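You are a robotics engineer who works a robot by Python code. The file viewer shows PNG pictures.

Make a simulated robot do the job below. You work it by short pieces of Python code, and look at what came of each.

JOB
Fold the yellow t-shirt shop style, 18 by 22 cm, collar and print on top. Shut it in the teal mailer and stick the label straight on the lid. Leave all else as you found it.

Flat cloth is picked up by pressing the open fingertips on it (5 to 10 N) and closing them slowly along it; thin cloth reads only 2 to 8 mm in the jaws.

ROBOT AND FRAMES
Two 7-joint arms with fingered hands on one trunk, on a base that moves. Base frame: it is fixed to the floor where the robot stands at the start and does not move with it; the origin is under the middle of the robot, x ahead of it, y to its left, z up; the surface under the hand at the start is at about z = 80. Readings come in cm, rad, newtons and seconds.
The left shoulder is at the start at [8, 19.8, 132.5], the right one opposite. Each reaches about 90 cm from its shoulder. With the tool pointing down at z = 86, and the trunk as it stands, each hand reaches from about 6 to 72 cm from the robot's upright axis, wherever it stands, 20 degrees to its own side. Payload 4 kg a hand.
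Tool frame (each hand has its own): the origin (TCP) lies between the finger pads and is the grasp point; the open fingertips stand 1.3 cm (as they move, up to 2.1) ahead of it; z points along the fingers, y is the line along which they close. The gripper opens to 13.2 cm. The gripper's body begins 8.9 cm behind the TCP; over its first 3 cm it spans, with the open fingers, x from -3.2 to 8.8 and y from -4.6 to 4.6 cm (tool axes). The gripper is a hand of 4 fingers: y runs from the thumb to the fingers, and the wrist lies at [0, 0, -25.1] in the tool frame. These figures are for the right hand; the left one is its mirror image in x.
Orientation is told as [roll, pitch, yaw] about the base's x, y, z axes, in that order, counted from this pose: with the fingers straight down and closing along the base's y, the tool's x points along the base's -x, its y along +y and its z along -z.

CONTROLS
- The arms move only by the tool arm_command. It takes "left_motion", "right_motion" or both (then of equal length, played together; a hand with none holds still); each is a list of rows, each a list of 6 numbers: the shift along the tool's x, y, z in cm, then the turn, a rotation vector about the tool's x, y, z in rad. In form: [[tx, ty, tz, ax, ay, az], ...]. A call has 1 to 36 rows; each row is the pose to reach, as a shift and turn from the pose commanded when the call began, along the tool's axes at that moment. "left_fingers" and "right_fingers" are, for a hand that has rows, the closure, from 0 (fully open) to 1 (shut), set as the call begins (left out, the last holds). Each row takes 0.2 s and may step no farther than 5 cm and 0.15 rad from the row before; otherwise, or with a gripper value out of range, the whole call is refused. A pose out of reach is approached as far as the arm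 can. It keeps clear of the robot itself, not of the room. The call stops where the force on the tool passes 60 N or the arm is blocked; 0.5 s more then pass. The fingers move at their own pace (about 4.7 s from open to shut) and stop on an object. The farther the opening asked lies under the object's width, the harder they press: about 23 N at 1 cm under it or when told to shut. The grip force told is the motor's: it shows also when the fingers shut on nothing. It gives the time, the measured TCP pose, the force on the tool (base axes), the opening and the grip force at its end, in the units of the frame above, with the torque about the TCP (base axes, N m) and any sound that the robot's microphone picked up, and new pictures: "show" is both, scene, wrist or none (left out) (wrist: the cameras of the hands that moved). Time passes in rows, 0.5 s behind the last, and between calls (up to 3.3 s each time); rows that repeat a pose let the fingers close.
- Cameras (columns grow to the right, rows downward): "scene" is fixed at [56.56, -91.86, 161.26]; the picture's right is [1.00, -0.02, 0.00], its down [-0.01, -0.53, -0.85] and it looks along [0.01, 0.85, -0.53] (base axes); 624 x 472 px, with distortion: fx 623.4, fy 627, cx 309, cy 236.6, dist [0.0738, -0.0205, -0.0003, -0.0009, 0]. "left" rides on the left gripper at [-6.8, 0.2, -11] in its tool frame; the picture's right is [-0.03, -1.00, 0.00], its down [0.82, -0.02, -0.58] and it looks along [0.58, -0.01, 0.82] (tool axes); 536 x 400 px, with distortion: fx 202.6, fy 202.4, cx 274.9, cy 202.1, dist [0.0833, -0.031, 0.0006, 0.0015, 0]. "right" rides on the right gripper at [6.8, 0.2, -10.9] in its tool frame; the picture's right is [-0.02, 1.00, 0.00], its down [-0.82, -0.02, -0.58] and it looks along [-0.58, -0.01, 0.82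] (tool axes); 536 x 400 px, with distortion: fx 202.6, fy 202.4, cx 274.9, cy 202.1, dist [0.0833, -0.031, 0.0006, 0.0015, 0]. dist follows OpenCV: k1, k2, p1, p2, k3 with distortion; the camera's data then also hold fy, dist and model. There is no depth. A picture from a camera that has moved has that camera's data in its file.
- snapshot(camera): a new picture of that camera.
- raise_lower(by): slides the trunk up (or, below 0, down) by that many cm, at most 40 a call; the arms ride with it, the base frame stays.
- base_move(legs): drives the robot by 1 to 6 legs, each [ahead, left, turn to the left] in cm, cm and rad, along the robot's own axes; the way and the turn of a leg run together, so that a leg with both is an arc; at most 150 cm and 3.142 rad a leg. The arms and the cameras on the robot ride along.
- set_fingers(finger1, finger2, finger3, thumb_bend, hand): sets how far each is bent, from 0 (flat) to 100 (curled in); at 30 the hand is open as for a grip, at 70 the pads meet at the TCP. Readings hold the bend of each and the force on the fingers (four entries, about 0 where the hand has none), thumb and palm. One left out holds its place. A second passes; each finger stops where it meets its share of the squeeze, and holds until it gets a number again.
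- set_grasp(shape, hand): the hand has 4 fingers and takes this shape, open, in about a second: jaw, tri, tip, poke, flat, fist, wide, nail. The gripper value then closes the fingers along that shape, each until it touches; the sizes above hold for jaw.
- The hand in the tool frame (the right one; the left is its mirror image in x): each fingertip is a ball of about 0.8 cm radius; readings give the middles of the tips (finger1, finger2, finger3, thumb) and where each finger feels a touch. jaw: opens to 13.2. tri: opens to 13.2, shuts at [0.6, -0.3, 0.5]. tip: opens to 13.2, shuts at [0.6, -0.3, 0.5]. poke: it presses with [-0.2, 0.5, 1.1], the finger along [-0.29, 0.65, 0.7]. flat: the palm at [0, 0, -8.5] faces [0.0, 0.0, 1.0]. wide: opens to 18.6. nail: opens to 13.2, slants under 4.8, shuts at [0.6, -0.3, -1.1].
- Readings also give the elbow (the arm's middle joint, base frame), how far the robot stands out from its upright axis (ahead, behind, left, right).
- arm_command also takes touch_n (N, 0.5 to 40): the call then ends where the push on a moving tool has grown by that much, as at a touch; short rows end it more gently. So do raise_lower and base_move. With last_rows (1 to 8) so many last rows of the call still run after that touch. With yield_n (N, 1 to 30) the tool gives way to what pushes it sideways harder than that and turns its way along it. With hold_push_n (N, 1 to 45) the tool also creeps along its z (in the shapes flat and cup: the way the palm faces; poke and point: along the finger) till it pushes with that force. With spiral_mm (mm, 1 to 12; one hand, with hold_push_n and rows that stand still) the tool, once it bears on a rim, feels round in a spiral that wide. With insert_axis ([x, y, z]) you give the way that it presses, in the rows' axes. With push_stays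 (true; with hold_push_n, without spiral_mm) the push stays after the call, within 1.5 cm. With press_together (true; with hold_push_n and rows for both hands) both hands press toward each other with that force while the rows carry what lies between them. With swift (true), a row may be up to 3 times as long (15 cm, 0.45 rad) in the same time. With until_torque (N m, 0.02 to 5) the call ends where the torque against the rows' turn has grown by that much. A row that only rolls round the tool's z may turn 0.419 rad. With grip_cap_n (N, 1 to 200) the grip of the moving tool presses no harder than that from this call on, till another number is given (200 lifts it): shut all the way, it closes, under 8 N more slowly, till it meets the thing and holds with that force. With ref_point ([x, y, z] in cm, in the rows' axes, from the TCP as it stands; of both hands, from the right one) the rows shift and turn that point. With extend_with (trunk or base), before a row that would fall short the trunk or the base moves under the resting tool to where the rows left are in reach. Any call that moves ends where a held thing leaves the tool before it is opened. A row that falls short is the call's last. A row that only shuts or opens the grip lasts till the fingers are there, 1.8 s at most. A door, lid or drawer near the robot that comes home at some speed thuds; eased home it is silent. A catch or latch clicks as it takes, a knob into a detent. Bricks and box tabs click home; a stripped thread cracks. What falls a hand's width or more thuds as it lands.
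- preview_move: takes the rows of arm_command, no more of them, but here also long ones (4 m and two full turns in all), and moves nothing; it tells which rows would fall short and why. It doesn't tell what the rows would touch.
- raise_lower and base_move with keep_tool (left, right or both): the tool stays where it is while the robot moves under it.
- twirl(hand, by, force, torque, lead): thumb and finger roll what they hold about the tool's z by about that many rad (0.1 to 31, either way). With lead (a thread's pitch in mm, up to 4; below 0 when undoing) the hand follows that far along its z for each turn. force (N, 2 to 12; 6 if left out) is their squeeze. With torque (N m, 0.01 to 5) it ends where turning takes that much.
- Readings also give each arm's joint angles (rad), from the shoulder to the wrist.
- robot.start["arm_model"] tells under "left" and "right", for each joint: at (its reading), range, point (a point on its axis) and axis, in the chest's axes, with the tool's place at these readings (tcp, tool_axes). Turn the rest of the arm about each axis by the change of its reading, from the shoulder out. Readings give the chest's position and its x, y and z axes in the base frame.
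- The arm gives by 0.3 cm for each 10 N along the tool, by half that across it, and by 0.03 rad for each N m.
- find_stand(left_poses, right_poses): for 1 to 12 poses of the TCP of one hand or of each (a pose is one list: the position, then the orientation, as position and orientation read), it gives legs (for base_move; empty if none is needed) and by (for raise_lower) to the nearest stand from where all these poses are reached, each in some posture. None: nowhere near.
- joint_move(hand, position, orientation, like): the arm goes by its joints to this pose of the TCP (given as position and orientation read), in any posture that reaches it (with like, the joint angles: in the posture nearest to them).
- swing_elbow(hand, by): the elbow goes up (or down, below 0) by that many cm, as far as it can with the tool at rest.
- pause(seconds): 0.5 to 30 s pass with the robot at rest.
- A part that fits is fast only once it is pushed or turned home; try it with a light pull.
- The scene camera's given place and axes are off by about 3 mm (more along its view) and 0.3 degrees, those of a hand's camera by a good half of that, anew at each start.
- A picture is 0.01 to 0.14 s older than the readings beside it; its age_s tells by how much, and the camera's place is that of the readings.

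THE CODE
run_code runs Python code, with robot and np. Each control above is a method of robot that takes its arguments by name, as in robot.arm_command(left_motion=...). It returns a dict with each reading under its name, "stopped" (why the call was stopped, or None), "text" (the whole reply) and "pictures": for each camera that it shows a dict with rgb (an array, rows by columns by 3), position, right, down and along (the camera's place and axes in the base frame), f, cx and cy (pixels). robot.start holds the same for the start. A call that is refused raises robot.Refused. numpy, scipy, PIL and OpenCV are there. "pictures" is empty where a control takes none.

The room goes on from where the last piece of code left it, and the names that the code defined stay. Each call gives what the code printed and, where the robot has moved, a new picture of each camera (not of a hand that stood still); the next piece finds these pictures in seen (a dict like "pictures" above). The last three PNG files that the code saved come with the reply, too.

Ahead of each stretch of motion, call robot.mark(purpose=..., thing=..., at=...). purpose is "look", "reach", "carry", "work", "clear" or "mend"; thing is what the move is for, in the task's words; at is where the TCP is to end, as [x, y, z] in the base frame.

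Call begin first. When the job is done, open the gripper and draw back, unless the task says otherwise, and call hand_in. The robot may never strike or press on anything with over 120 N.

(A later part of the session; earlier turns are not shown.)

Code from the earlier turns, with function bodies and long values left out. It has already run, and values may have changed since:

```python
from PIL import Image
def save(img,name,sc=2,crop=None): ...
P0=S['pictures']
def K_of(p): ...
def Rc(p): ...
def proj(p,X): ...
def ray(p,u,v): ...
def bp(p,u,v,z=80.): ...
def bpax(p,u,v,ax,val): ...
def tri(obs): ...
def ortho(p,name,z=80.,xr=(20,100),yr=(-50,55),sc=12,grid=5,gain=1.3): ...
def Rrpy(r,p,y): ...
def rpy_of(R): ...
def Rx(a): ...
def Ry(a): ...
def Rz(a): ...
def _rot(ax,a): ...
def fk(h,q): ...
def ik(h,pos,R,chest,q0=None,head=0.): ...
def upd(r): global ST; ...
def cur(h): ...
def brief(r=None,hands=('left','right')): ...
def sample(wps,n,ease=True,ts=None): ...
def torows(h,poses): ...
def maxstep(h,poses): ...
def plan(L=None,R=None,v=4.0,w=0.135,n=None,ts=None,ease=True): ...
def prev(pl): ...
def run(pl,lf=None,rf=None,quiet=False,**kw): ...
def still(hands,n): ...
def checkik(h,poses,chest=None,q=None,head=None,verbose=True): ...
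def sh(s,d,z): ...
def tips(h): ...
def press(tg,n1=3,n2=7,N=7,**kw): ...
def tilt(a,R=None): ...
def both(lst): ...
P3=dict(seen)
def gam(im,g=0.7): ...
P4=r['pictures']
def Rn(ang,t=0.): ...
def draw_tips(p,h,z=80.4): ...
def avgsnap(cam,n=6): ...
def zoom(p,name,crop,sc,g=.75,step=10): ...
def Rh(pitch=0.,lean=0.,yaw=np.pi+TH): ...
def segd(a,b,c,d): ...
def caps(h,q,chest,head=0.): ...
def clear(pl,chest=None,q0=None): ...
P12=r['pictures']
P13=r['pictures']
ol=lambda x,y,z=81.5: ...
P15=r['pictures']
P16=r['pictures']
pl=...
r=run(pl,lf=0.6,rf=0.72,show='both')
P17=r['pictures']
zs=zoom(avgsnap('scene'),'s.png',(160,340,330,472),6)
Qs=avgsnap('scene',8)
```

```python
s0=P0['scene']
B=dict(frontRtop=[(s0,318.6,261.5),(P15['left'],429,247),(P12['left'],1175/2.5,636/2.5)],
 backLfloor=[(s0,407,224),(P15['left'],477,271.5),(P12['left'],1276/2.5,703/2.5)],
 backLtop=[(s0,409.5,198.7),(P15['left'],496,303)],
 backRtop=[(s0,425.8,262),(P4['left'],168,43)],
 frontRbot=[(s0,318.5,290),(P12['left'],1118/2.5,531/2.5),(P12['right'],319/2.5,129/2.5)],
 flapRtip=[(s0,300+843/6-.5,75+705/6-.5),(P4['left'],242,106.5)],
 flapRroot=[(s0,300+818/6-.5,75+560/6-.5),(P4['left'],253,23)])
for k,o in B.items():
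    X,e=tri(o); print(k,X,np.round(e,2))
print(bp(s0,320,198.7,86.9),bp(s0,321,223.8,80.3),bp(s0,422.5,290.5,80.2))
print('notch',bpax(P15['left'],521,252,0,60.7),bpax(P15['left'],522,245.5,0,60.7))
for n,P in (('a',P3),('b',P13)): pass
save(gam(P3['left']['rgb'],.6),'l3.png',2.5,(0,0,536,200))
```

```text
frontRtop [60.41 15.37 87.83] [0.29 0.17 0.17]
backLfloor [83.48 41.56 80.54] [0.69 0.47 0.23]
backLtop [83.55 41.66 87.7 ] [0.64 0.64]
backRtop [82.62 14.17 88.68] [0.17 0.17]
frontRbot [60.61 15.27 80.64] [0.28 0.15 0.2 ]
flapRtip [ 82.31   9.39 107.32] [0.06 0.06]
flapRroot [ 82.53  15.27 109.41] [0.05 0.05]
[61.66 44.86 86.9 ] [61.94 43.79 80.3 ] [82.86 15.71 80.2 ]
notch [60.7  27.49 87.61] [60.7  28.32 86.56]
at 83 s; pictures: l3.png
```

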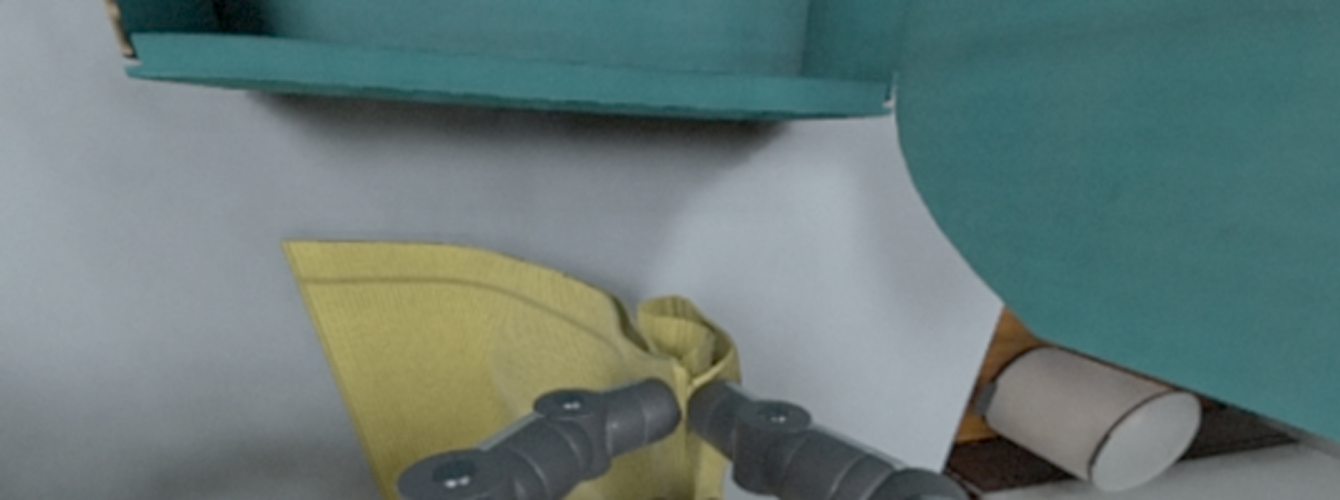

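```python
def Rz_h(a,pitch=0.,lean=0.): return Rz(a)@Rh(pitch,lean,np.pi)
gP=np.array([45.85,-12.1]); aP=0.125
robot.mark(purpose='reach',thing='folded yellow t-shirt',at=[*map(float,gP),81.9])
pl=plan(L=[([gP[0],gP[1]-.3,88.5],Rz_h(aP*.8,.06,-.12)),([*gP,85.2],Rz_h(aP,0,-.12))],n=6); prev(pl)
r=run(pl,lf=0.785,show='wrist')
P18=r['pictures']
Image.fromarray(draw_tips(P18['left'],'left',82)[0:850,200:1150]).save('l.png')
ortho(P18['left'],'o1.png',z=82,xr=(35,60),yr=(-25,-2),sc=30,grid=2.5)
```

```text
6 rows: every row is in reach
left fingertips at the last pose, as now bent (base frame): [[44.5, -15.8, 85.0], [48.1, -15.4, 85.1], [47.3, -8.6, 84.2], [43.7, -9.0, 84.1]]
t 84.8 stopped None base [8.26, -8.11, 0.002] chest [8.76, -8.06, 132.29]
  left [45.87, -12.16, 85.13] [0.122, -0.005, -3.016] F [2.5, 2.2, -1.5] gap 2.72 grip 0.0 ff [0.1, 0.0, 0.1, 0.1, 0.0, 0.1]
at 85 s; pictures: scene, left, l.png, o1.png
```

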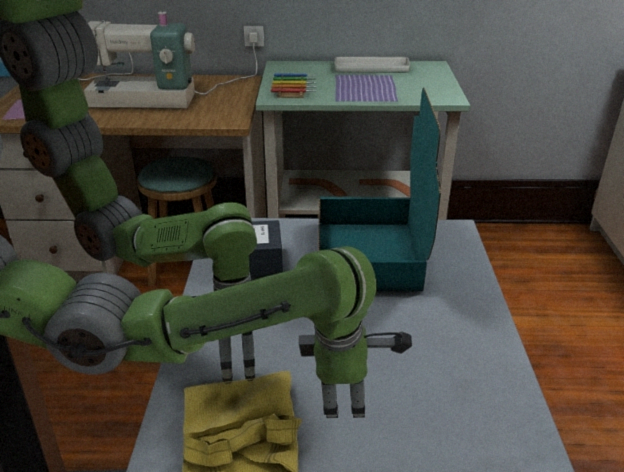

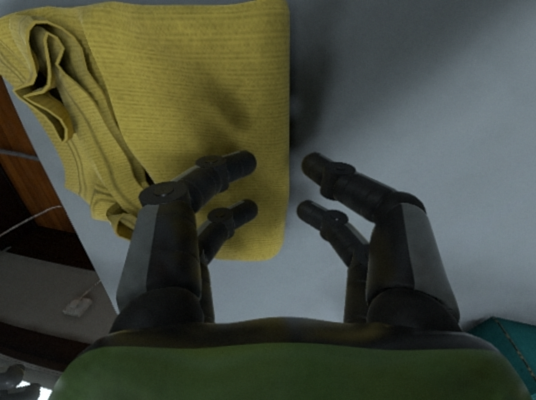

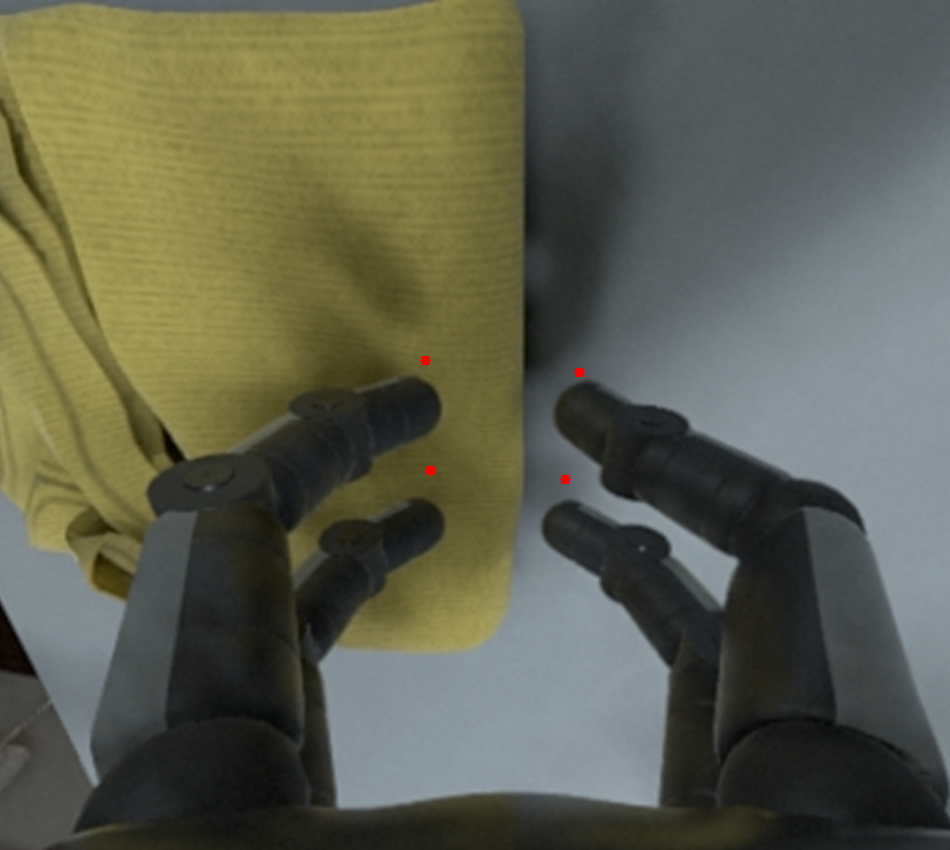

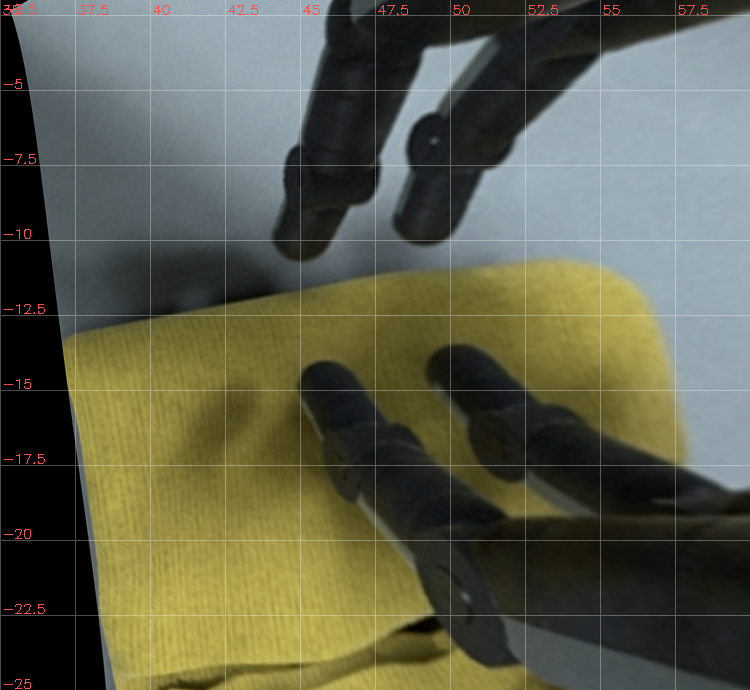

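```python
aP=0.14
r=press({'left':([gP[0],gP[1]-.1,81.8],Rz_h(aP,0,-.12))},n1=5,n2=2,N=7)
print(tips('left'))
robot.mark(purpose='work',thing='folded yellow t-shirt',at=[*map(float,gP),81.8])
r=run(still(['left'],7),lf=1,hold_push_n=6,show='both')
print(tips('left'))
P19=r['pictures']
save(gam(P19['left']['rgb']),'l.png',3,(60,0,430,320)); zoom(P19['scene'],'s.png',(160,340,330,472),6)
```

```text
t 86.7 stopped None base [8.26, -8.11, 0.002] chest [8.65, -8.03, 132.28]
  left [45.97, -12.34, 81.72] [0.126, 0.005, -3.004] F [3.5, 3.7, 8.7] gap 2.86 grip 0.1 ff [0.1, 0.0, 1.2, 0.0, 4.0, 0.0]
[[ 44.48 -14.84  81.5 ]
 [ 48.13 -14.31  81.48]
 [ 47.45  -9.97  80.94]
 [ 43.98 -10.63  80.99]]
t 88.6 stopped None base [8.26, -8.11, 0.002] chest [8.67, -8.08, 132.29]
  left [45.98, -12.3, 81.83] [0.129, 0.007, -3.002] F [3.0, 0.2, 3.5] gap 0.0 grip 22.7 ff [0.0, 0.0, 0.0, 0.1, 0.0, 0.1]
[[ 44.36 -14.1   81.64]
 [ 47.99 -13.42  81.4 ]
 [ 47.76 -11.63  81.33]
 [ 44.22 -12.44  81.3 ]]
at 89 s; pictures: scene, left, l.png, s.png
```

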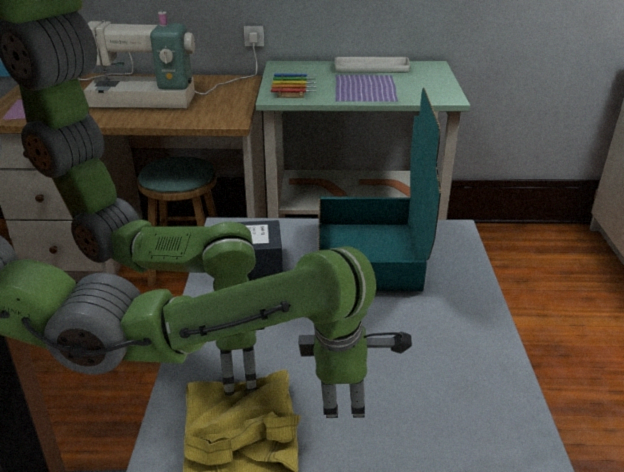

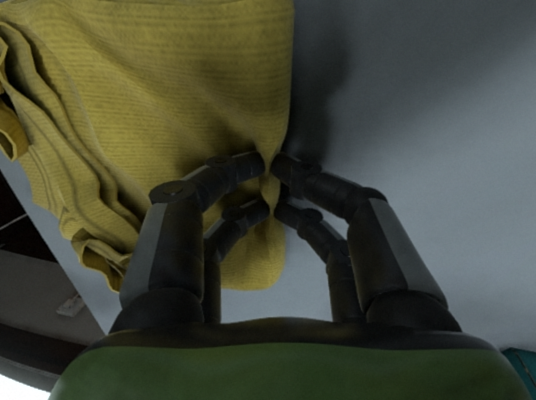

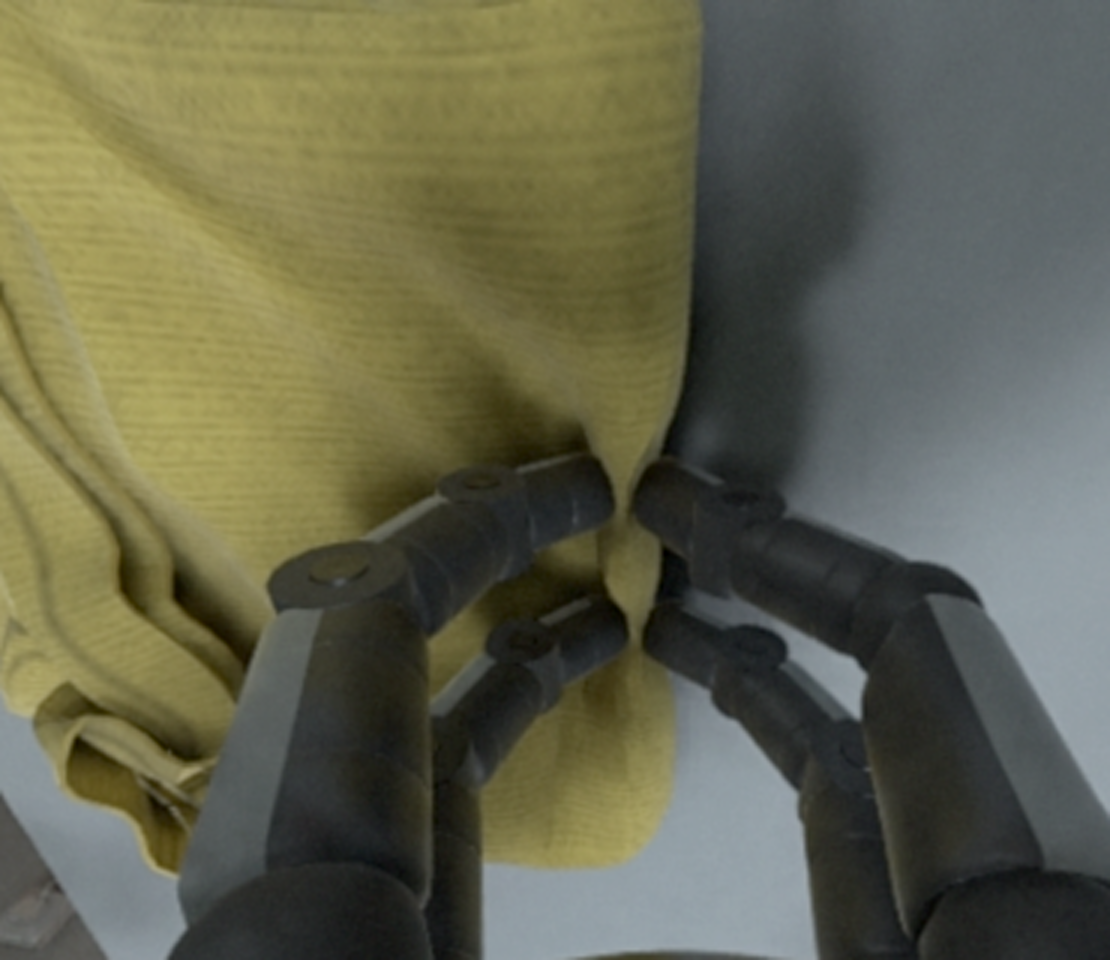

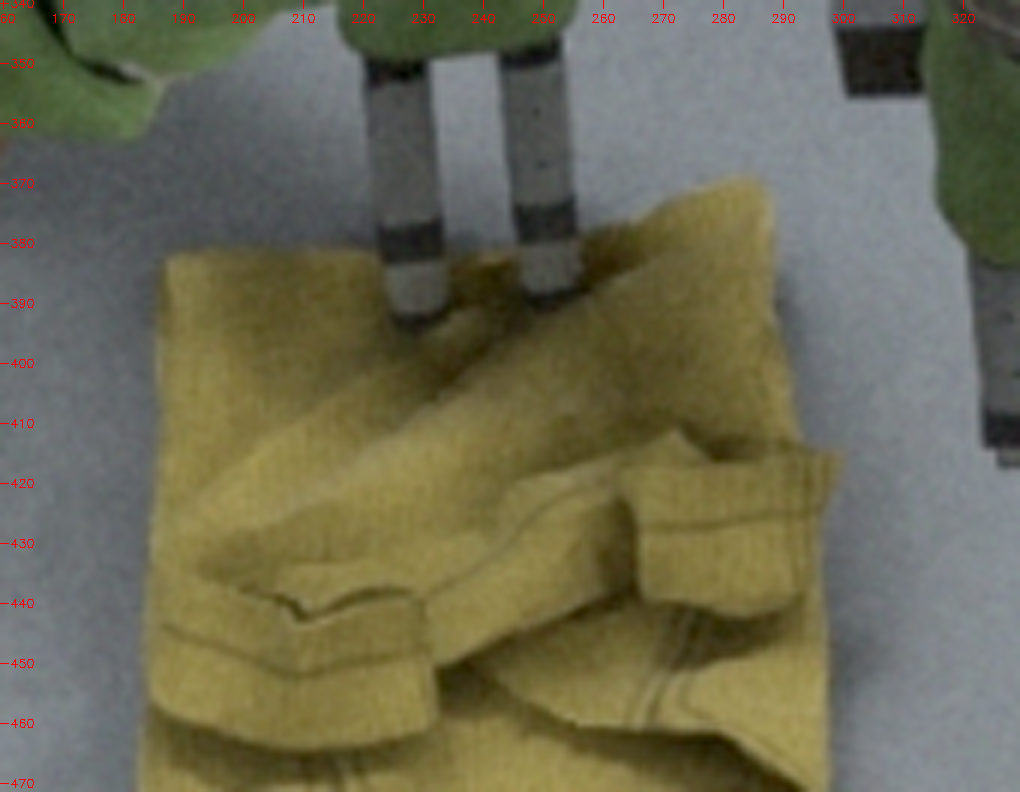

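```python
robot.mark(purpose='carry',thing='folded yellow t-shirt',at=[52.,-4.,98.])
pl=plan(L=[([46.2,-12.3,85],Rz_h(aP,0,-.1)),([48,-9,92],Rz_h(.11,0,0.05)),([51,-5,98],Rz_h(.08,0,.2))],n=13)
checkik('left',pl['left']); prev(pl)
r=run(pl,show='both')
P20=r['pictures']; P20['right']=robot.snapshot(camera='right')['pictures']['right']
save(gam(P20['left']['rgb']),'l.png',2.5); zoom(P20['scene'],'s.png',(170,250,370,472),4.5); save(gam(P20['right']['rgb']),'r.png',2.5)
```

```text
left err [0. 0. 0. 0. 0. 0. 0. 0. 0. 0. 0. 0. 0.] qend [-0.56 -0.35  1.61  0.69  1.67  2.85  0.84]
13 rows: every row is in reach
left fingertips at the last pose, as now bent (base frame): [[49.3, -6.6, 97.1], [52.9, -6.0, 96.9], [52.7, -4.3, 97.4], [49.2, -4.9, 97.5]]
t 91.8 stopped None base [8.26, -8.11, 0.002] chest [8.76, -8.06, 132.29]
  left [51.04, -5.0, 97.78] [-0.213, -0.004, -3.06] F [3.2, 0.7, -1.5] gap 0.0 grip 22.9 ff [0.0, 0.0, 0.1, 0.0, 0.1, 0.0]
at 92 s; pictures: scene, left, l.png, s.png, r.png
```

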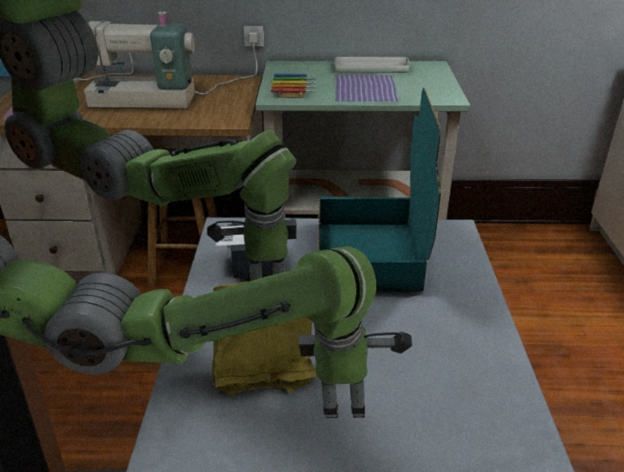

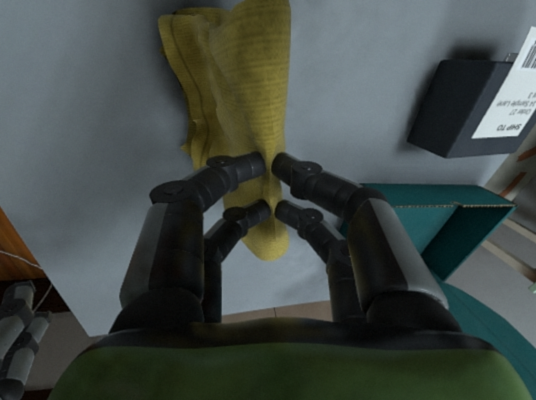

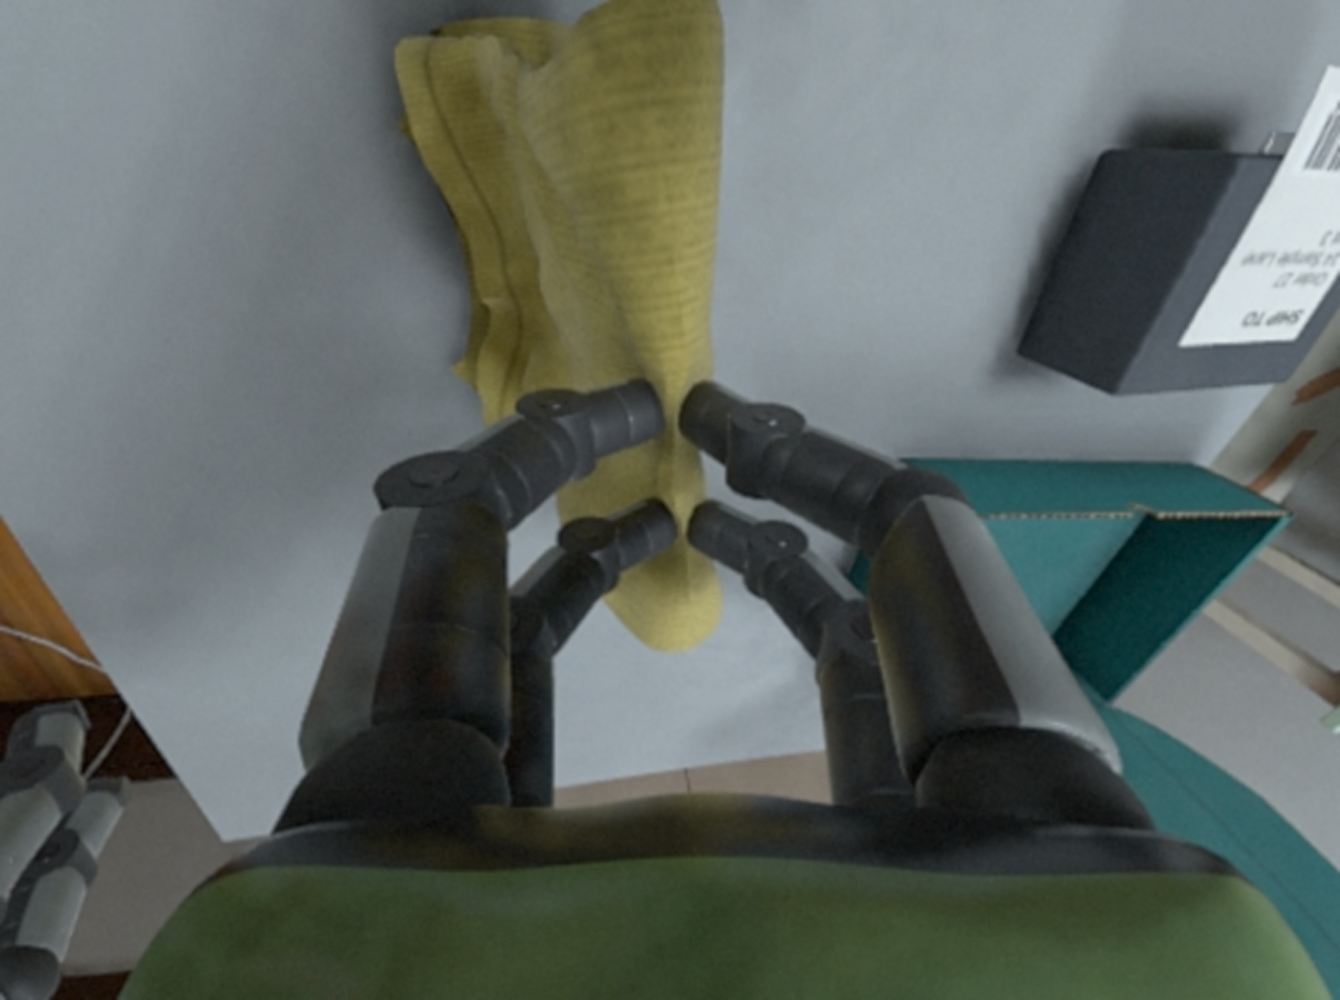

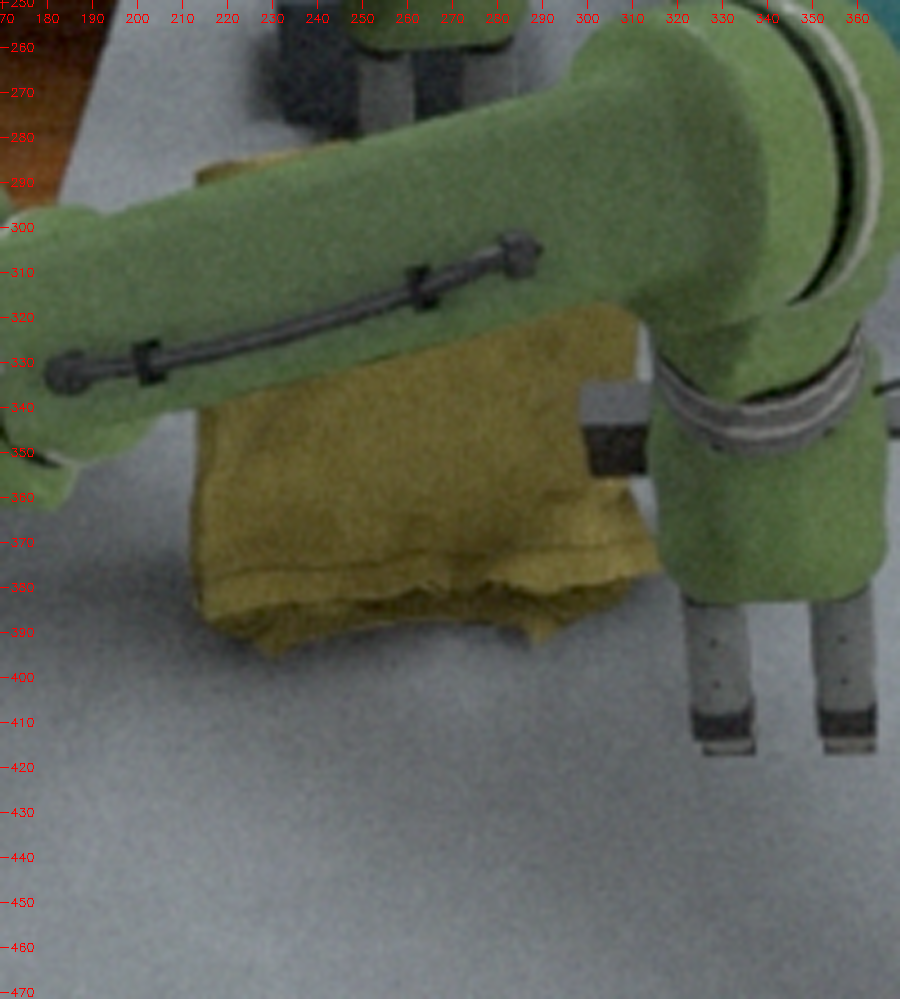

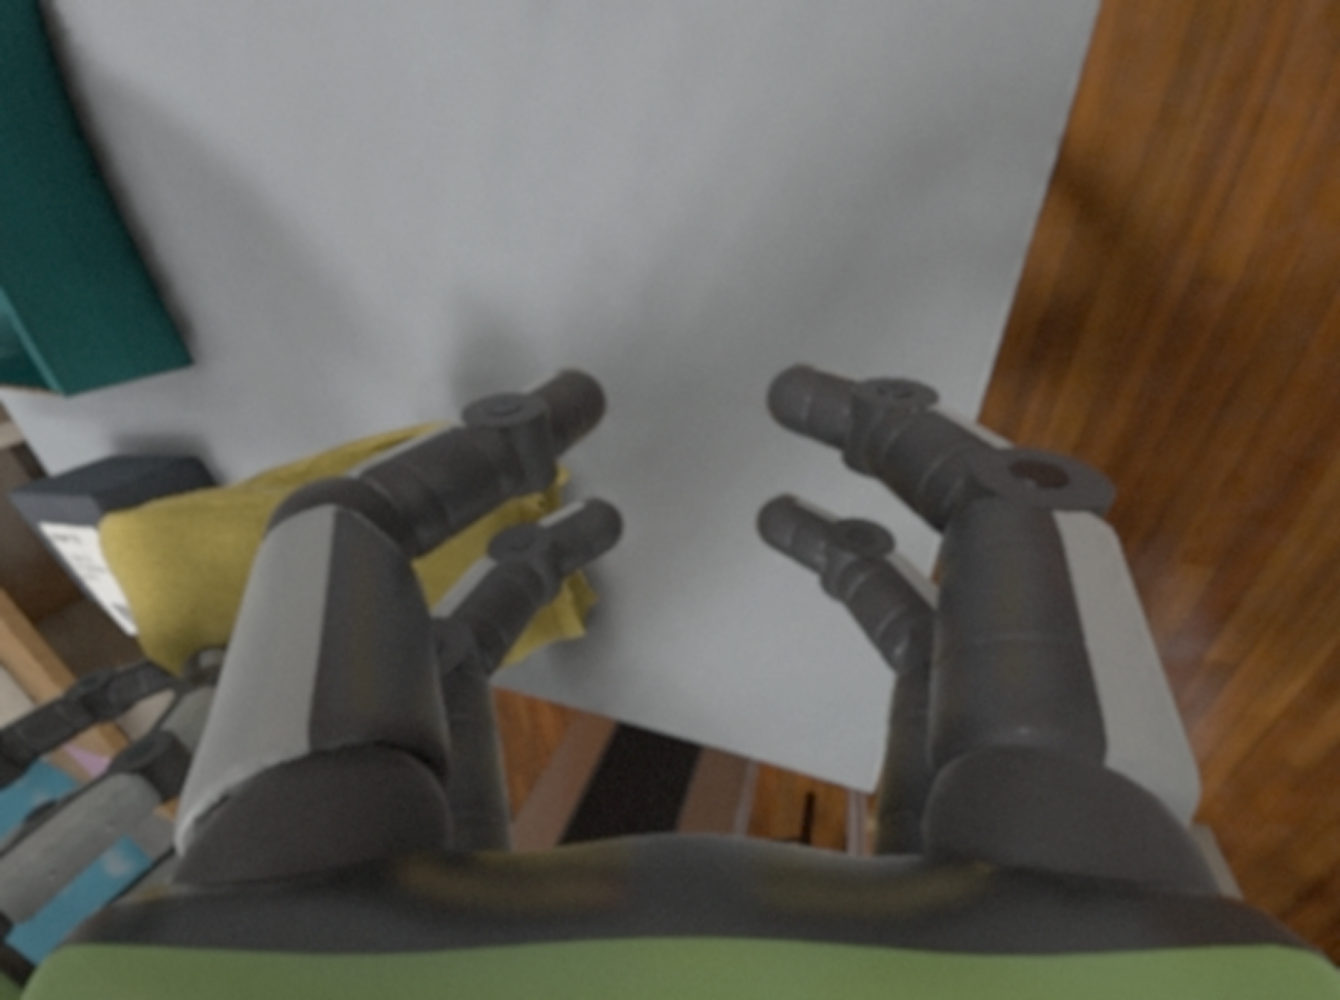

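```python
aB=-0.035
lay=[([72.5,37.5,112.5],Rz_h(aB,0.05,.5)),([72.5,38,103],Rz_h(aB,0.03,.35)),([72.3,30,94],Rz_h(aB,0.03,.1)),([72,20.5,84],Rz_h(aB,0.03,-.22))]
poses=sample([(np.array(p,float),R) for p,R in lay],8,ease=False); poses=[(np.array(lay[0][0],float),lay[0][1])]+poses
for yb in (5,12,20,26):
    for cz in (128,132.3,136):
        print(yb,cz,end=' '); checkik('left',poses,chest=[10,yb,cz],q=[0,.1,.8,1.,2.2,2.5,.5])
```

```text
5 128 left err [0. 0. 0. 0. 0. 0. 0. 0. 0.] qend [0.02 0.44 0.5  0.82 2.6  2.18 0.8 ]
5 132.3 left err [0. 0. 0. 0. 0. 0. 0. 0. 0.] qend [0.02 0.48 0.4  0.79 2.69 2.01 0.87]
5 136 left err [0. 0. 0. 0. 0. 0. 0. 0. 0.] qend [0.02 0.53 0.29 0.73 2.77 1.86 0.92]
12 128 left err [0. 0. 0. 0. 0. 0. 0. 0. 0.] qend [-0.11  0.46  0.48  0.82  2.63  2.13  0.95]
12 132.3 left err [0. 0. 0. 0. 0. 0. 0. 0. 0.] qend [-0.11  0.5   0.37  0.79  2.72  1.97  1.02]
12 136 left err [0. 0. 0. 0. 0. 0. 0. 0. 0.] qend [-0.11  0.55  0.27  0.73  2.79  1.82  1.07]
20 128 left err [0. 0. 0. 0. 0. 0. 0. 0. 0.] qend [-0.25  0.56  0.39  0.79  2.67  2.04  1.13]
20 132.3 left err [0. 0. 0. 0. 0. 0. 0. 0. 0.] qend [-0.25  0.6   0.28  0.74  2.75  1.88  1.19]
20 136 left err [0. 0. 0. 0. 0. 0. 0. 0. 0.] qend [-0.25  0.66  0.17  0.68  2.83  1.72  1.24]
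26 128 left err [0. 0. 0. 0. 0. 0. 0. 0. 0.] qend [-0.36  0.68  0.27  0.74  2.71  1.95  1.27]
26 132.3 left err [0. 0. 0. 0. 0. 0. 0. 0. 0.] qend [-0.36  0.73  0.16  0.68  2.79  1.78  1.33]
26 136 left err [0.  0.  0.  0.  0.  0.  0.  0.  0.1] qend [-0.36  0.92 -0.21  0.75  2.85  1.63  1.37]
at 92 s; pictures: none, as the robot has not moved
```

```python
robot.mark(purpose='carry',thing='folded yellow t-shirt',at=[69.,36.,112.5])
pl=plan(L=[([59,-1,107],Rz_h(.03,0.04,.38)),([68.3,4,112.5],Rz_h(aB,0.05,.5))],R=[([65,-28.5,97],Rz_h(.5,.95,0))],n=14)
Q=clear(pl); prev(pl)
r=run(pl,rf=0.55,show='both'); P21=r['pictures']
save(gam(P21['left']['rgb']),'l.png',2); save(gam(P21['right']['rgb']),'r.png',2)
```

```text
left err [0.  0.3 0.8 1.2 1.3 1.1 0.7 0.1 0.  0.  0.  0.  0.  0. ] qend [-0.38  0.57  1.3   0.08  1.44  2.71  0.52]
right err [0.  0.  0.  0.  0.  0.  0.  0.  0.7 1.7 2.7 3.7 4.4 4.7] qend [ 0.18  0.21 -0.21  2.29  2.85  1.96 -2.7 ]
clear [12.7 12.4 12.1 12.1 12.6 13.5 14.9 16.5 17.7 18.9 19.7 20.2 20.6 20.8]
14 rows: left hand would fall short: row 3, 4, 5, 6, 7, 8 (row 3: joint 3, 6 at its end (1 is at the shoulder); short by 2.0 cm and 0.035 rad; another posture of the arm reaches the last pose; with extend_with the robot looks for a place from which the rows are in reach)
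right hand would fall short: row 10, 11, 12, 13, 14 (row 10: joint 5 at its end (1 is at the shoulder); short by 0.4 cm and 0.122 rad; another posture of the arm reaches the last pose; with extend_with the robot looks for a place from which the rows are in reach)
left fingertips at the last pose, as now bent (base frame): [[66.5, 3.0, 111.3], [70.1, 3.1, 111.4], [70.1, 4.6, 112.3], [66.5, 4.5, 112.1]]
right fingertips at the last pose, as now bent (base frame): [[67.6, -30.2, 98.2], [65.7, -31.1, 95.3], [63.2, -26.5, 95.3], [65.1, -25.4, 98.3]]
t 93.7 stopped None base [8.26, -8.11, 0.002] chest [8.7, -8.06, 132.29]
  left [52.18, -4.48, 99.44] [-0.236, 0.005, -3.073] F [2.6, 0.3, -2.0] gap 0.0 grip 23.2 ff [0.0, 0.1, 0.0, 0.1, 0.0, 0.1]
  right [63.26, -27.2, 95.3] [-0.297, 0.229, 3.136] F [-1.5, -2.2, 2.1] gap 5.92 grip 0.1 ff [0.0, 0.0, 0.0, 0.0, 0.0, 0.0]
at 94 s; pictures: scene, right, left, l.png, r.png
```

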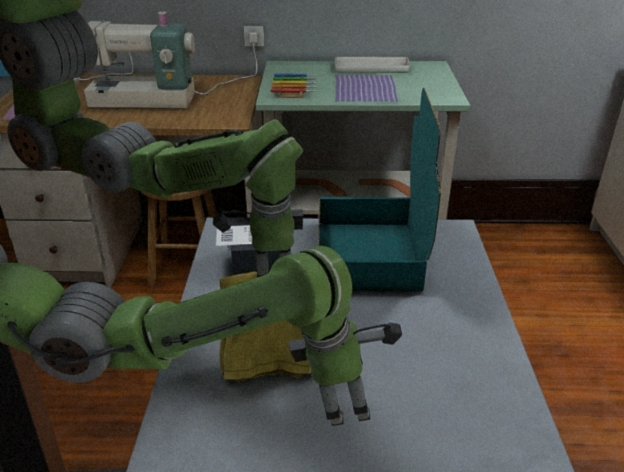

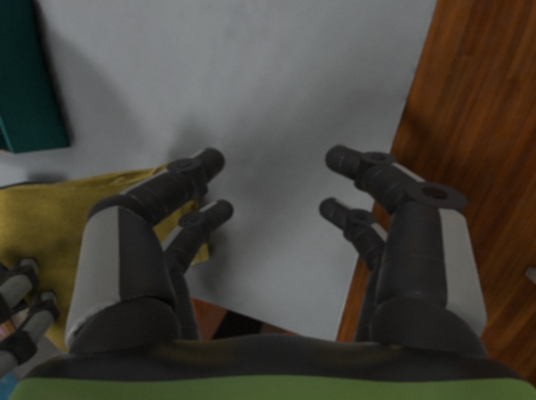

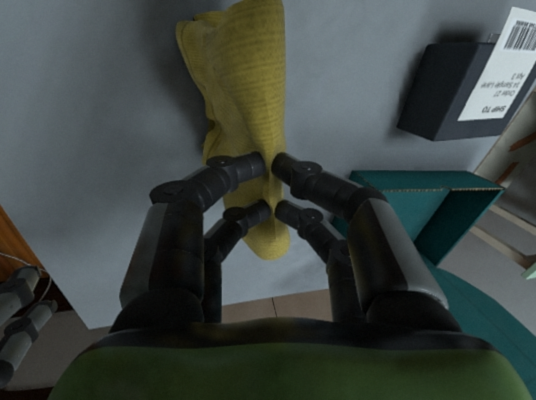

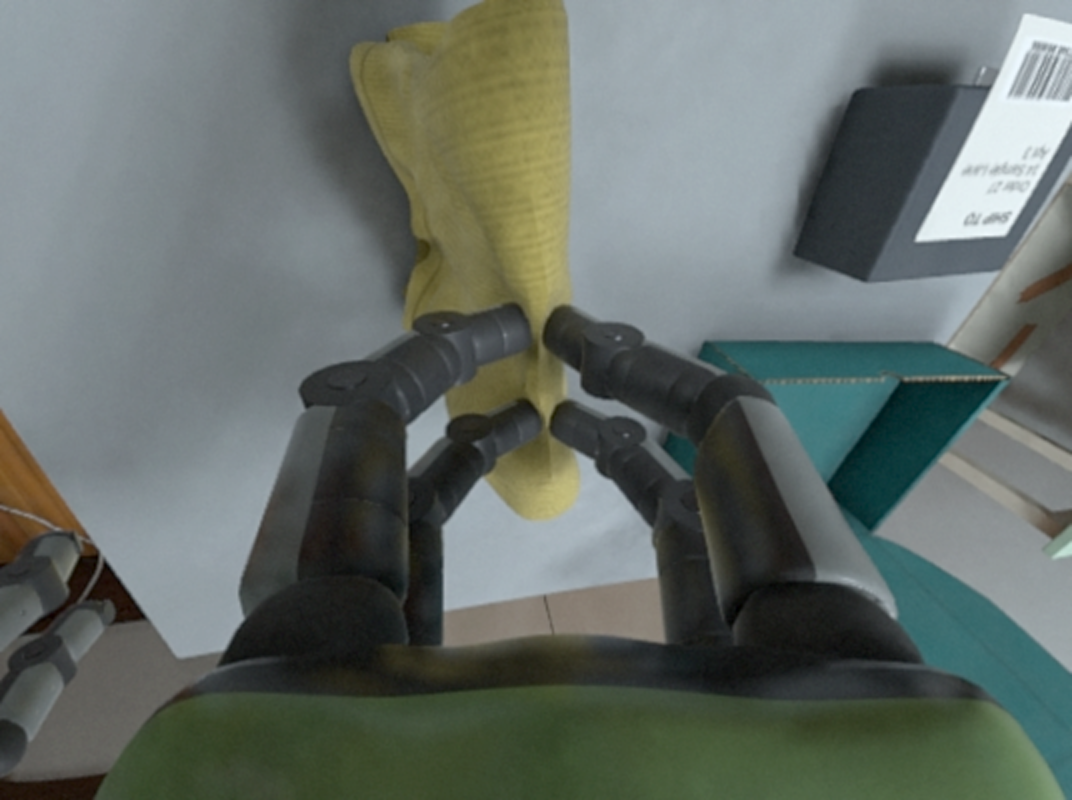

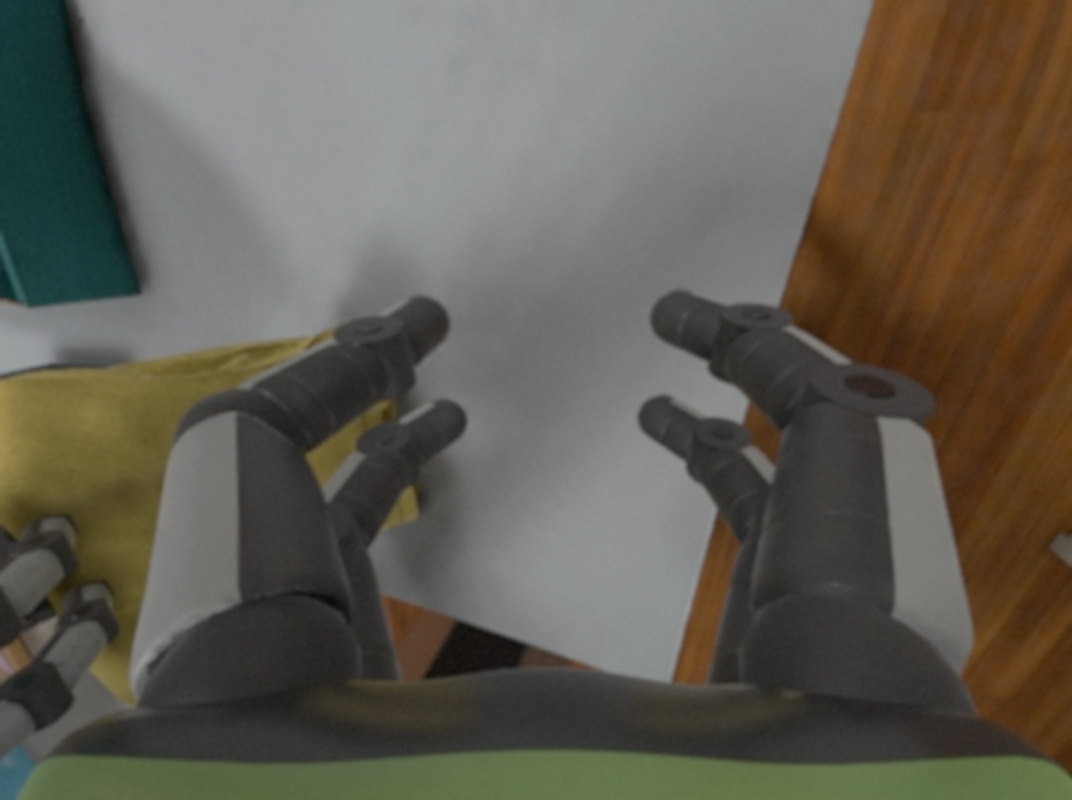

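```python
def ok(pl):
    r=prev(pl); return 'every row is in reach' in r['text']
pl=plan(L=[([54,-3,102.5],Rz_h(.05,0.15,.32)),([61,0,107.5],Rz_h(.02,0.14,.42)),([68.3,4,112.5],Rz_h(aB,0.08,.5))],n=12)
checkik('left',pl['left'])
if ok(pl):
    r=run(pl,show='both'); P21=r['pictures']
    save(gam(P21['left']['rgb']),'l.png',2); zoom(P21['scene'],'s.png',(270,60,470,360),4)
```

```text
left err [0.3 0.3 0.1 0.3 0.  0.  0.  0.  0.  0.  0.  0. ] qend [-0.38  0.52  1.29  0.2   1.39  2.75  0.46]
12 rows: every row is in reach
left fingertips at the last pose, as now bent (base frame): [[66.6, 3.0, 111.3], [70.2, 3.1, 111.5], [70.2, 4.5, 112.4], [66.6, 4.5, 112.1]]
t 99.9 stopped None base [8.26, -8.11, 0.002] chest [8.85, -8.07, 132.29]
  left [68.44, 3.98, 112.45] [-0.501, 0.066, 3.07] F [2.4, 1.7, -2.4] gap 0.0 grip 22.6 ff [0.0, 0.0, 0.0, 0.0, 0.0, 0.0]
at 100 s; pictures: scene, left, l.png, s.png
```

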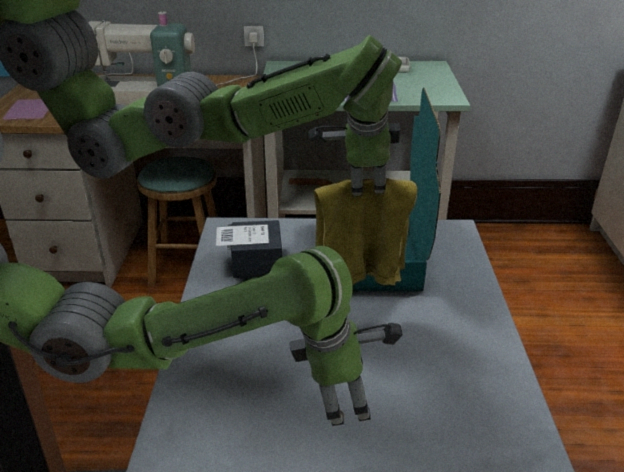

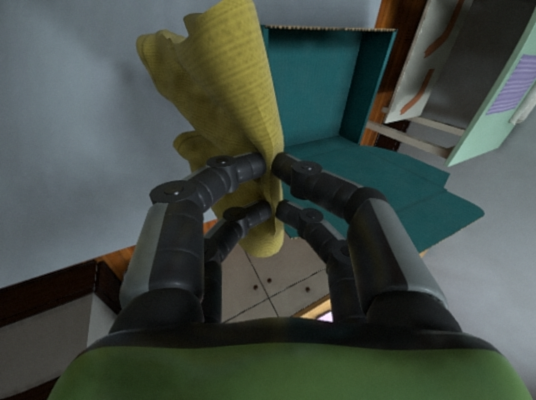

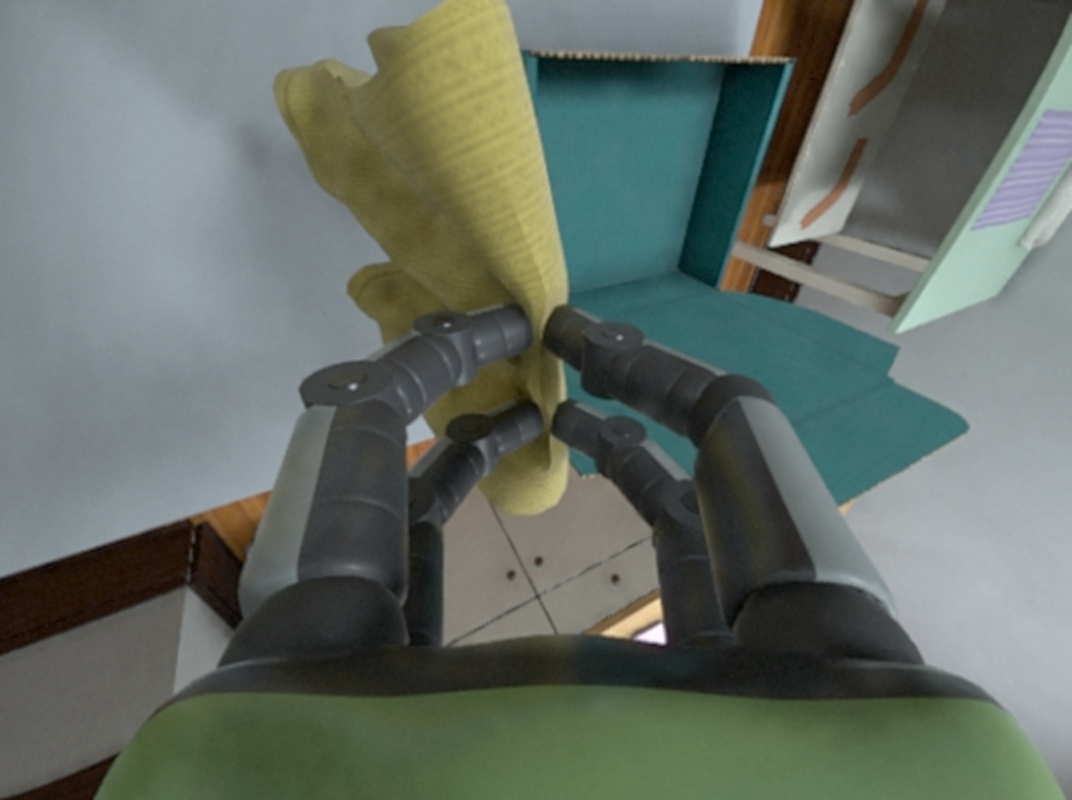

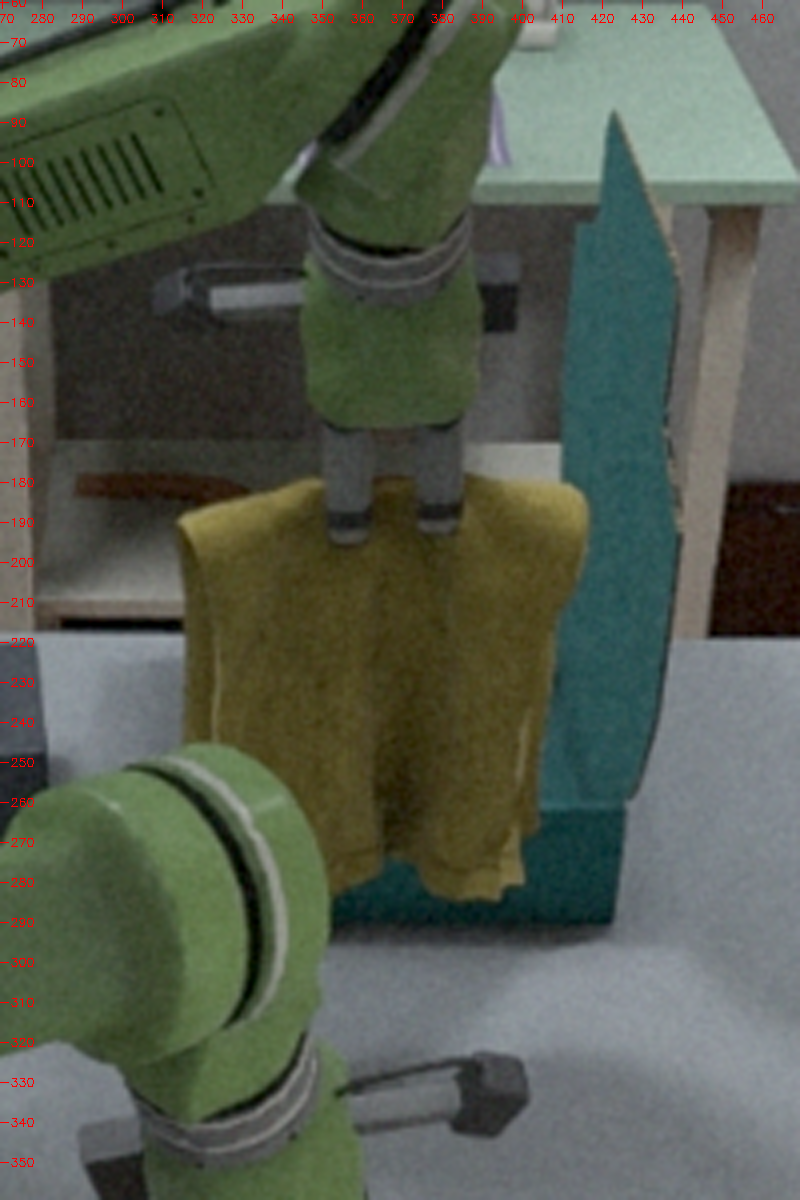

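```python
p=P21['scene']
for n,(u,v) in dict(tl=(314,190),tr=(416,186),br=(400,280),br2=(404,267),bm=(390,284)).items(): print(n,bpax(p,u,v,1,4.),bpax(p,u,v,1,0.))
robot.mark(purpose='carry',thing='folded yellow t-shirt',at=[69.1,39.,112.5])
r=upd(robot.base_move(legs=[[0.6,35,0]])); brief(r)
P22={c:robot.snapshot(camera=c)['pictures'][c] for c in ('scene','left')}
save(gam(P22['left']['rgb']),'l.png',2.4); zoom(P22['scene'],'s.png',(270,60,470,360),4)
```

```text
tl [ 59.08   4.   110.84] [ 58.97   0.   112.94]
tr [ 76.71   4.   111.43] [ 75.87   0.   113.51]
br [75.49  4.   91.54] [74.7   0.   94.45]
br2 [76.01  4.   94.51] [75.2  0.  97.3]
bm [73.65  4.   90.63] [72.94  0.   93.57]
t 102.9 stopped None base [9.47, 27.2, -0.001] chest [9.53, 27.1, 132.29]
  left [69.12, 39.03, 112.44] [-0.499, 0.07, 3.068] F [2.7, -1.2, -1.5] gap 0.0 grip 23.2 ff [0.1, 0.0, 0.0, 0.0, 0.0, 0.0]
  right [63.96, 7.88, 95.31] [-0.297, 0.229, 3.136] F [-1.6, -2.5, 2.4] gap 5.92 grip 0.1 ff [0.0, 0.0, 0.0, 0.0, 0.1, 0.1]
at 103 s; pictures: scene, right, left, l.png, s.png
```

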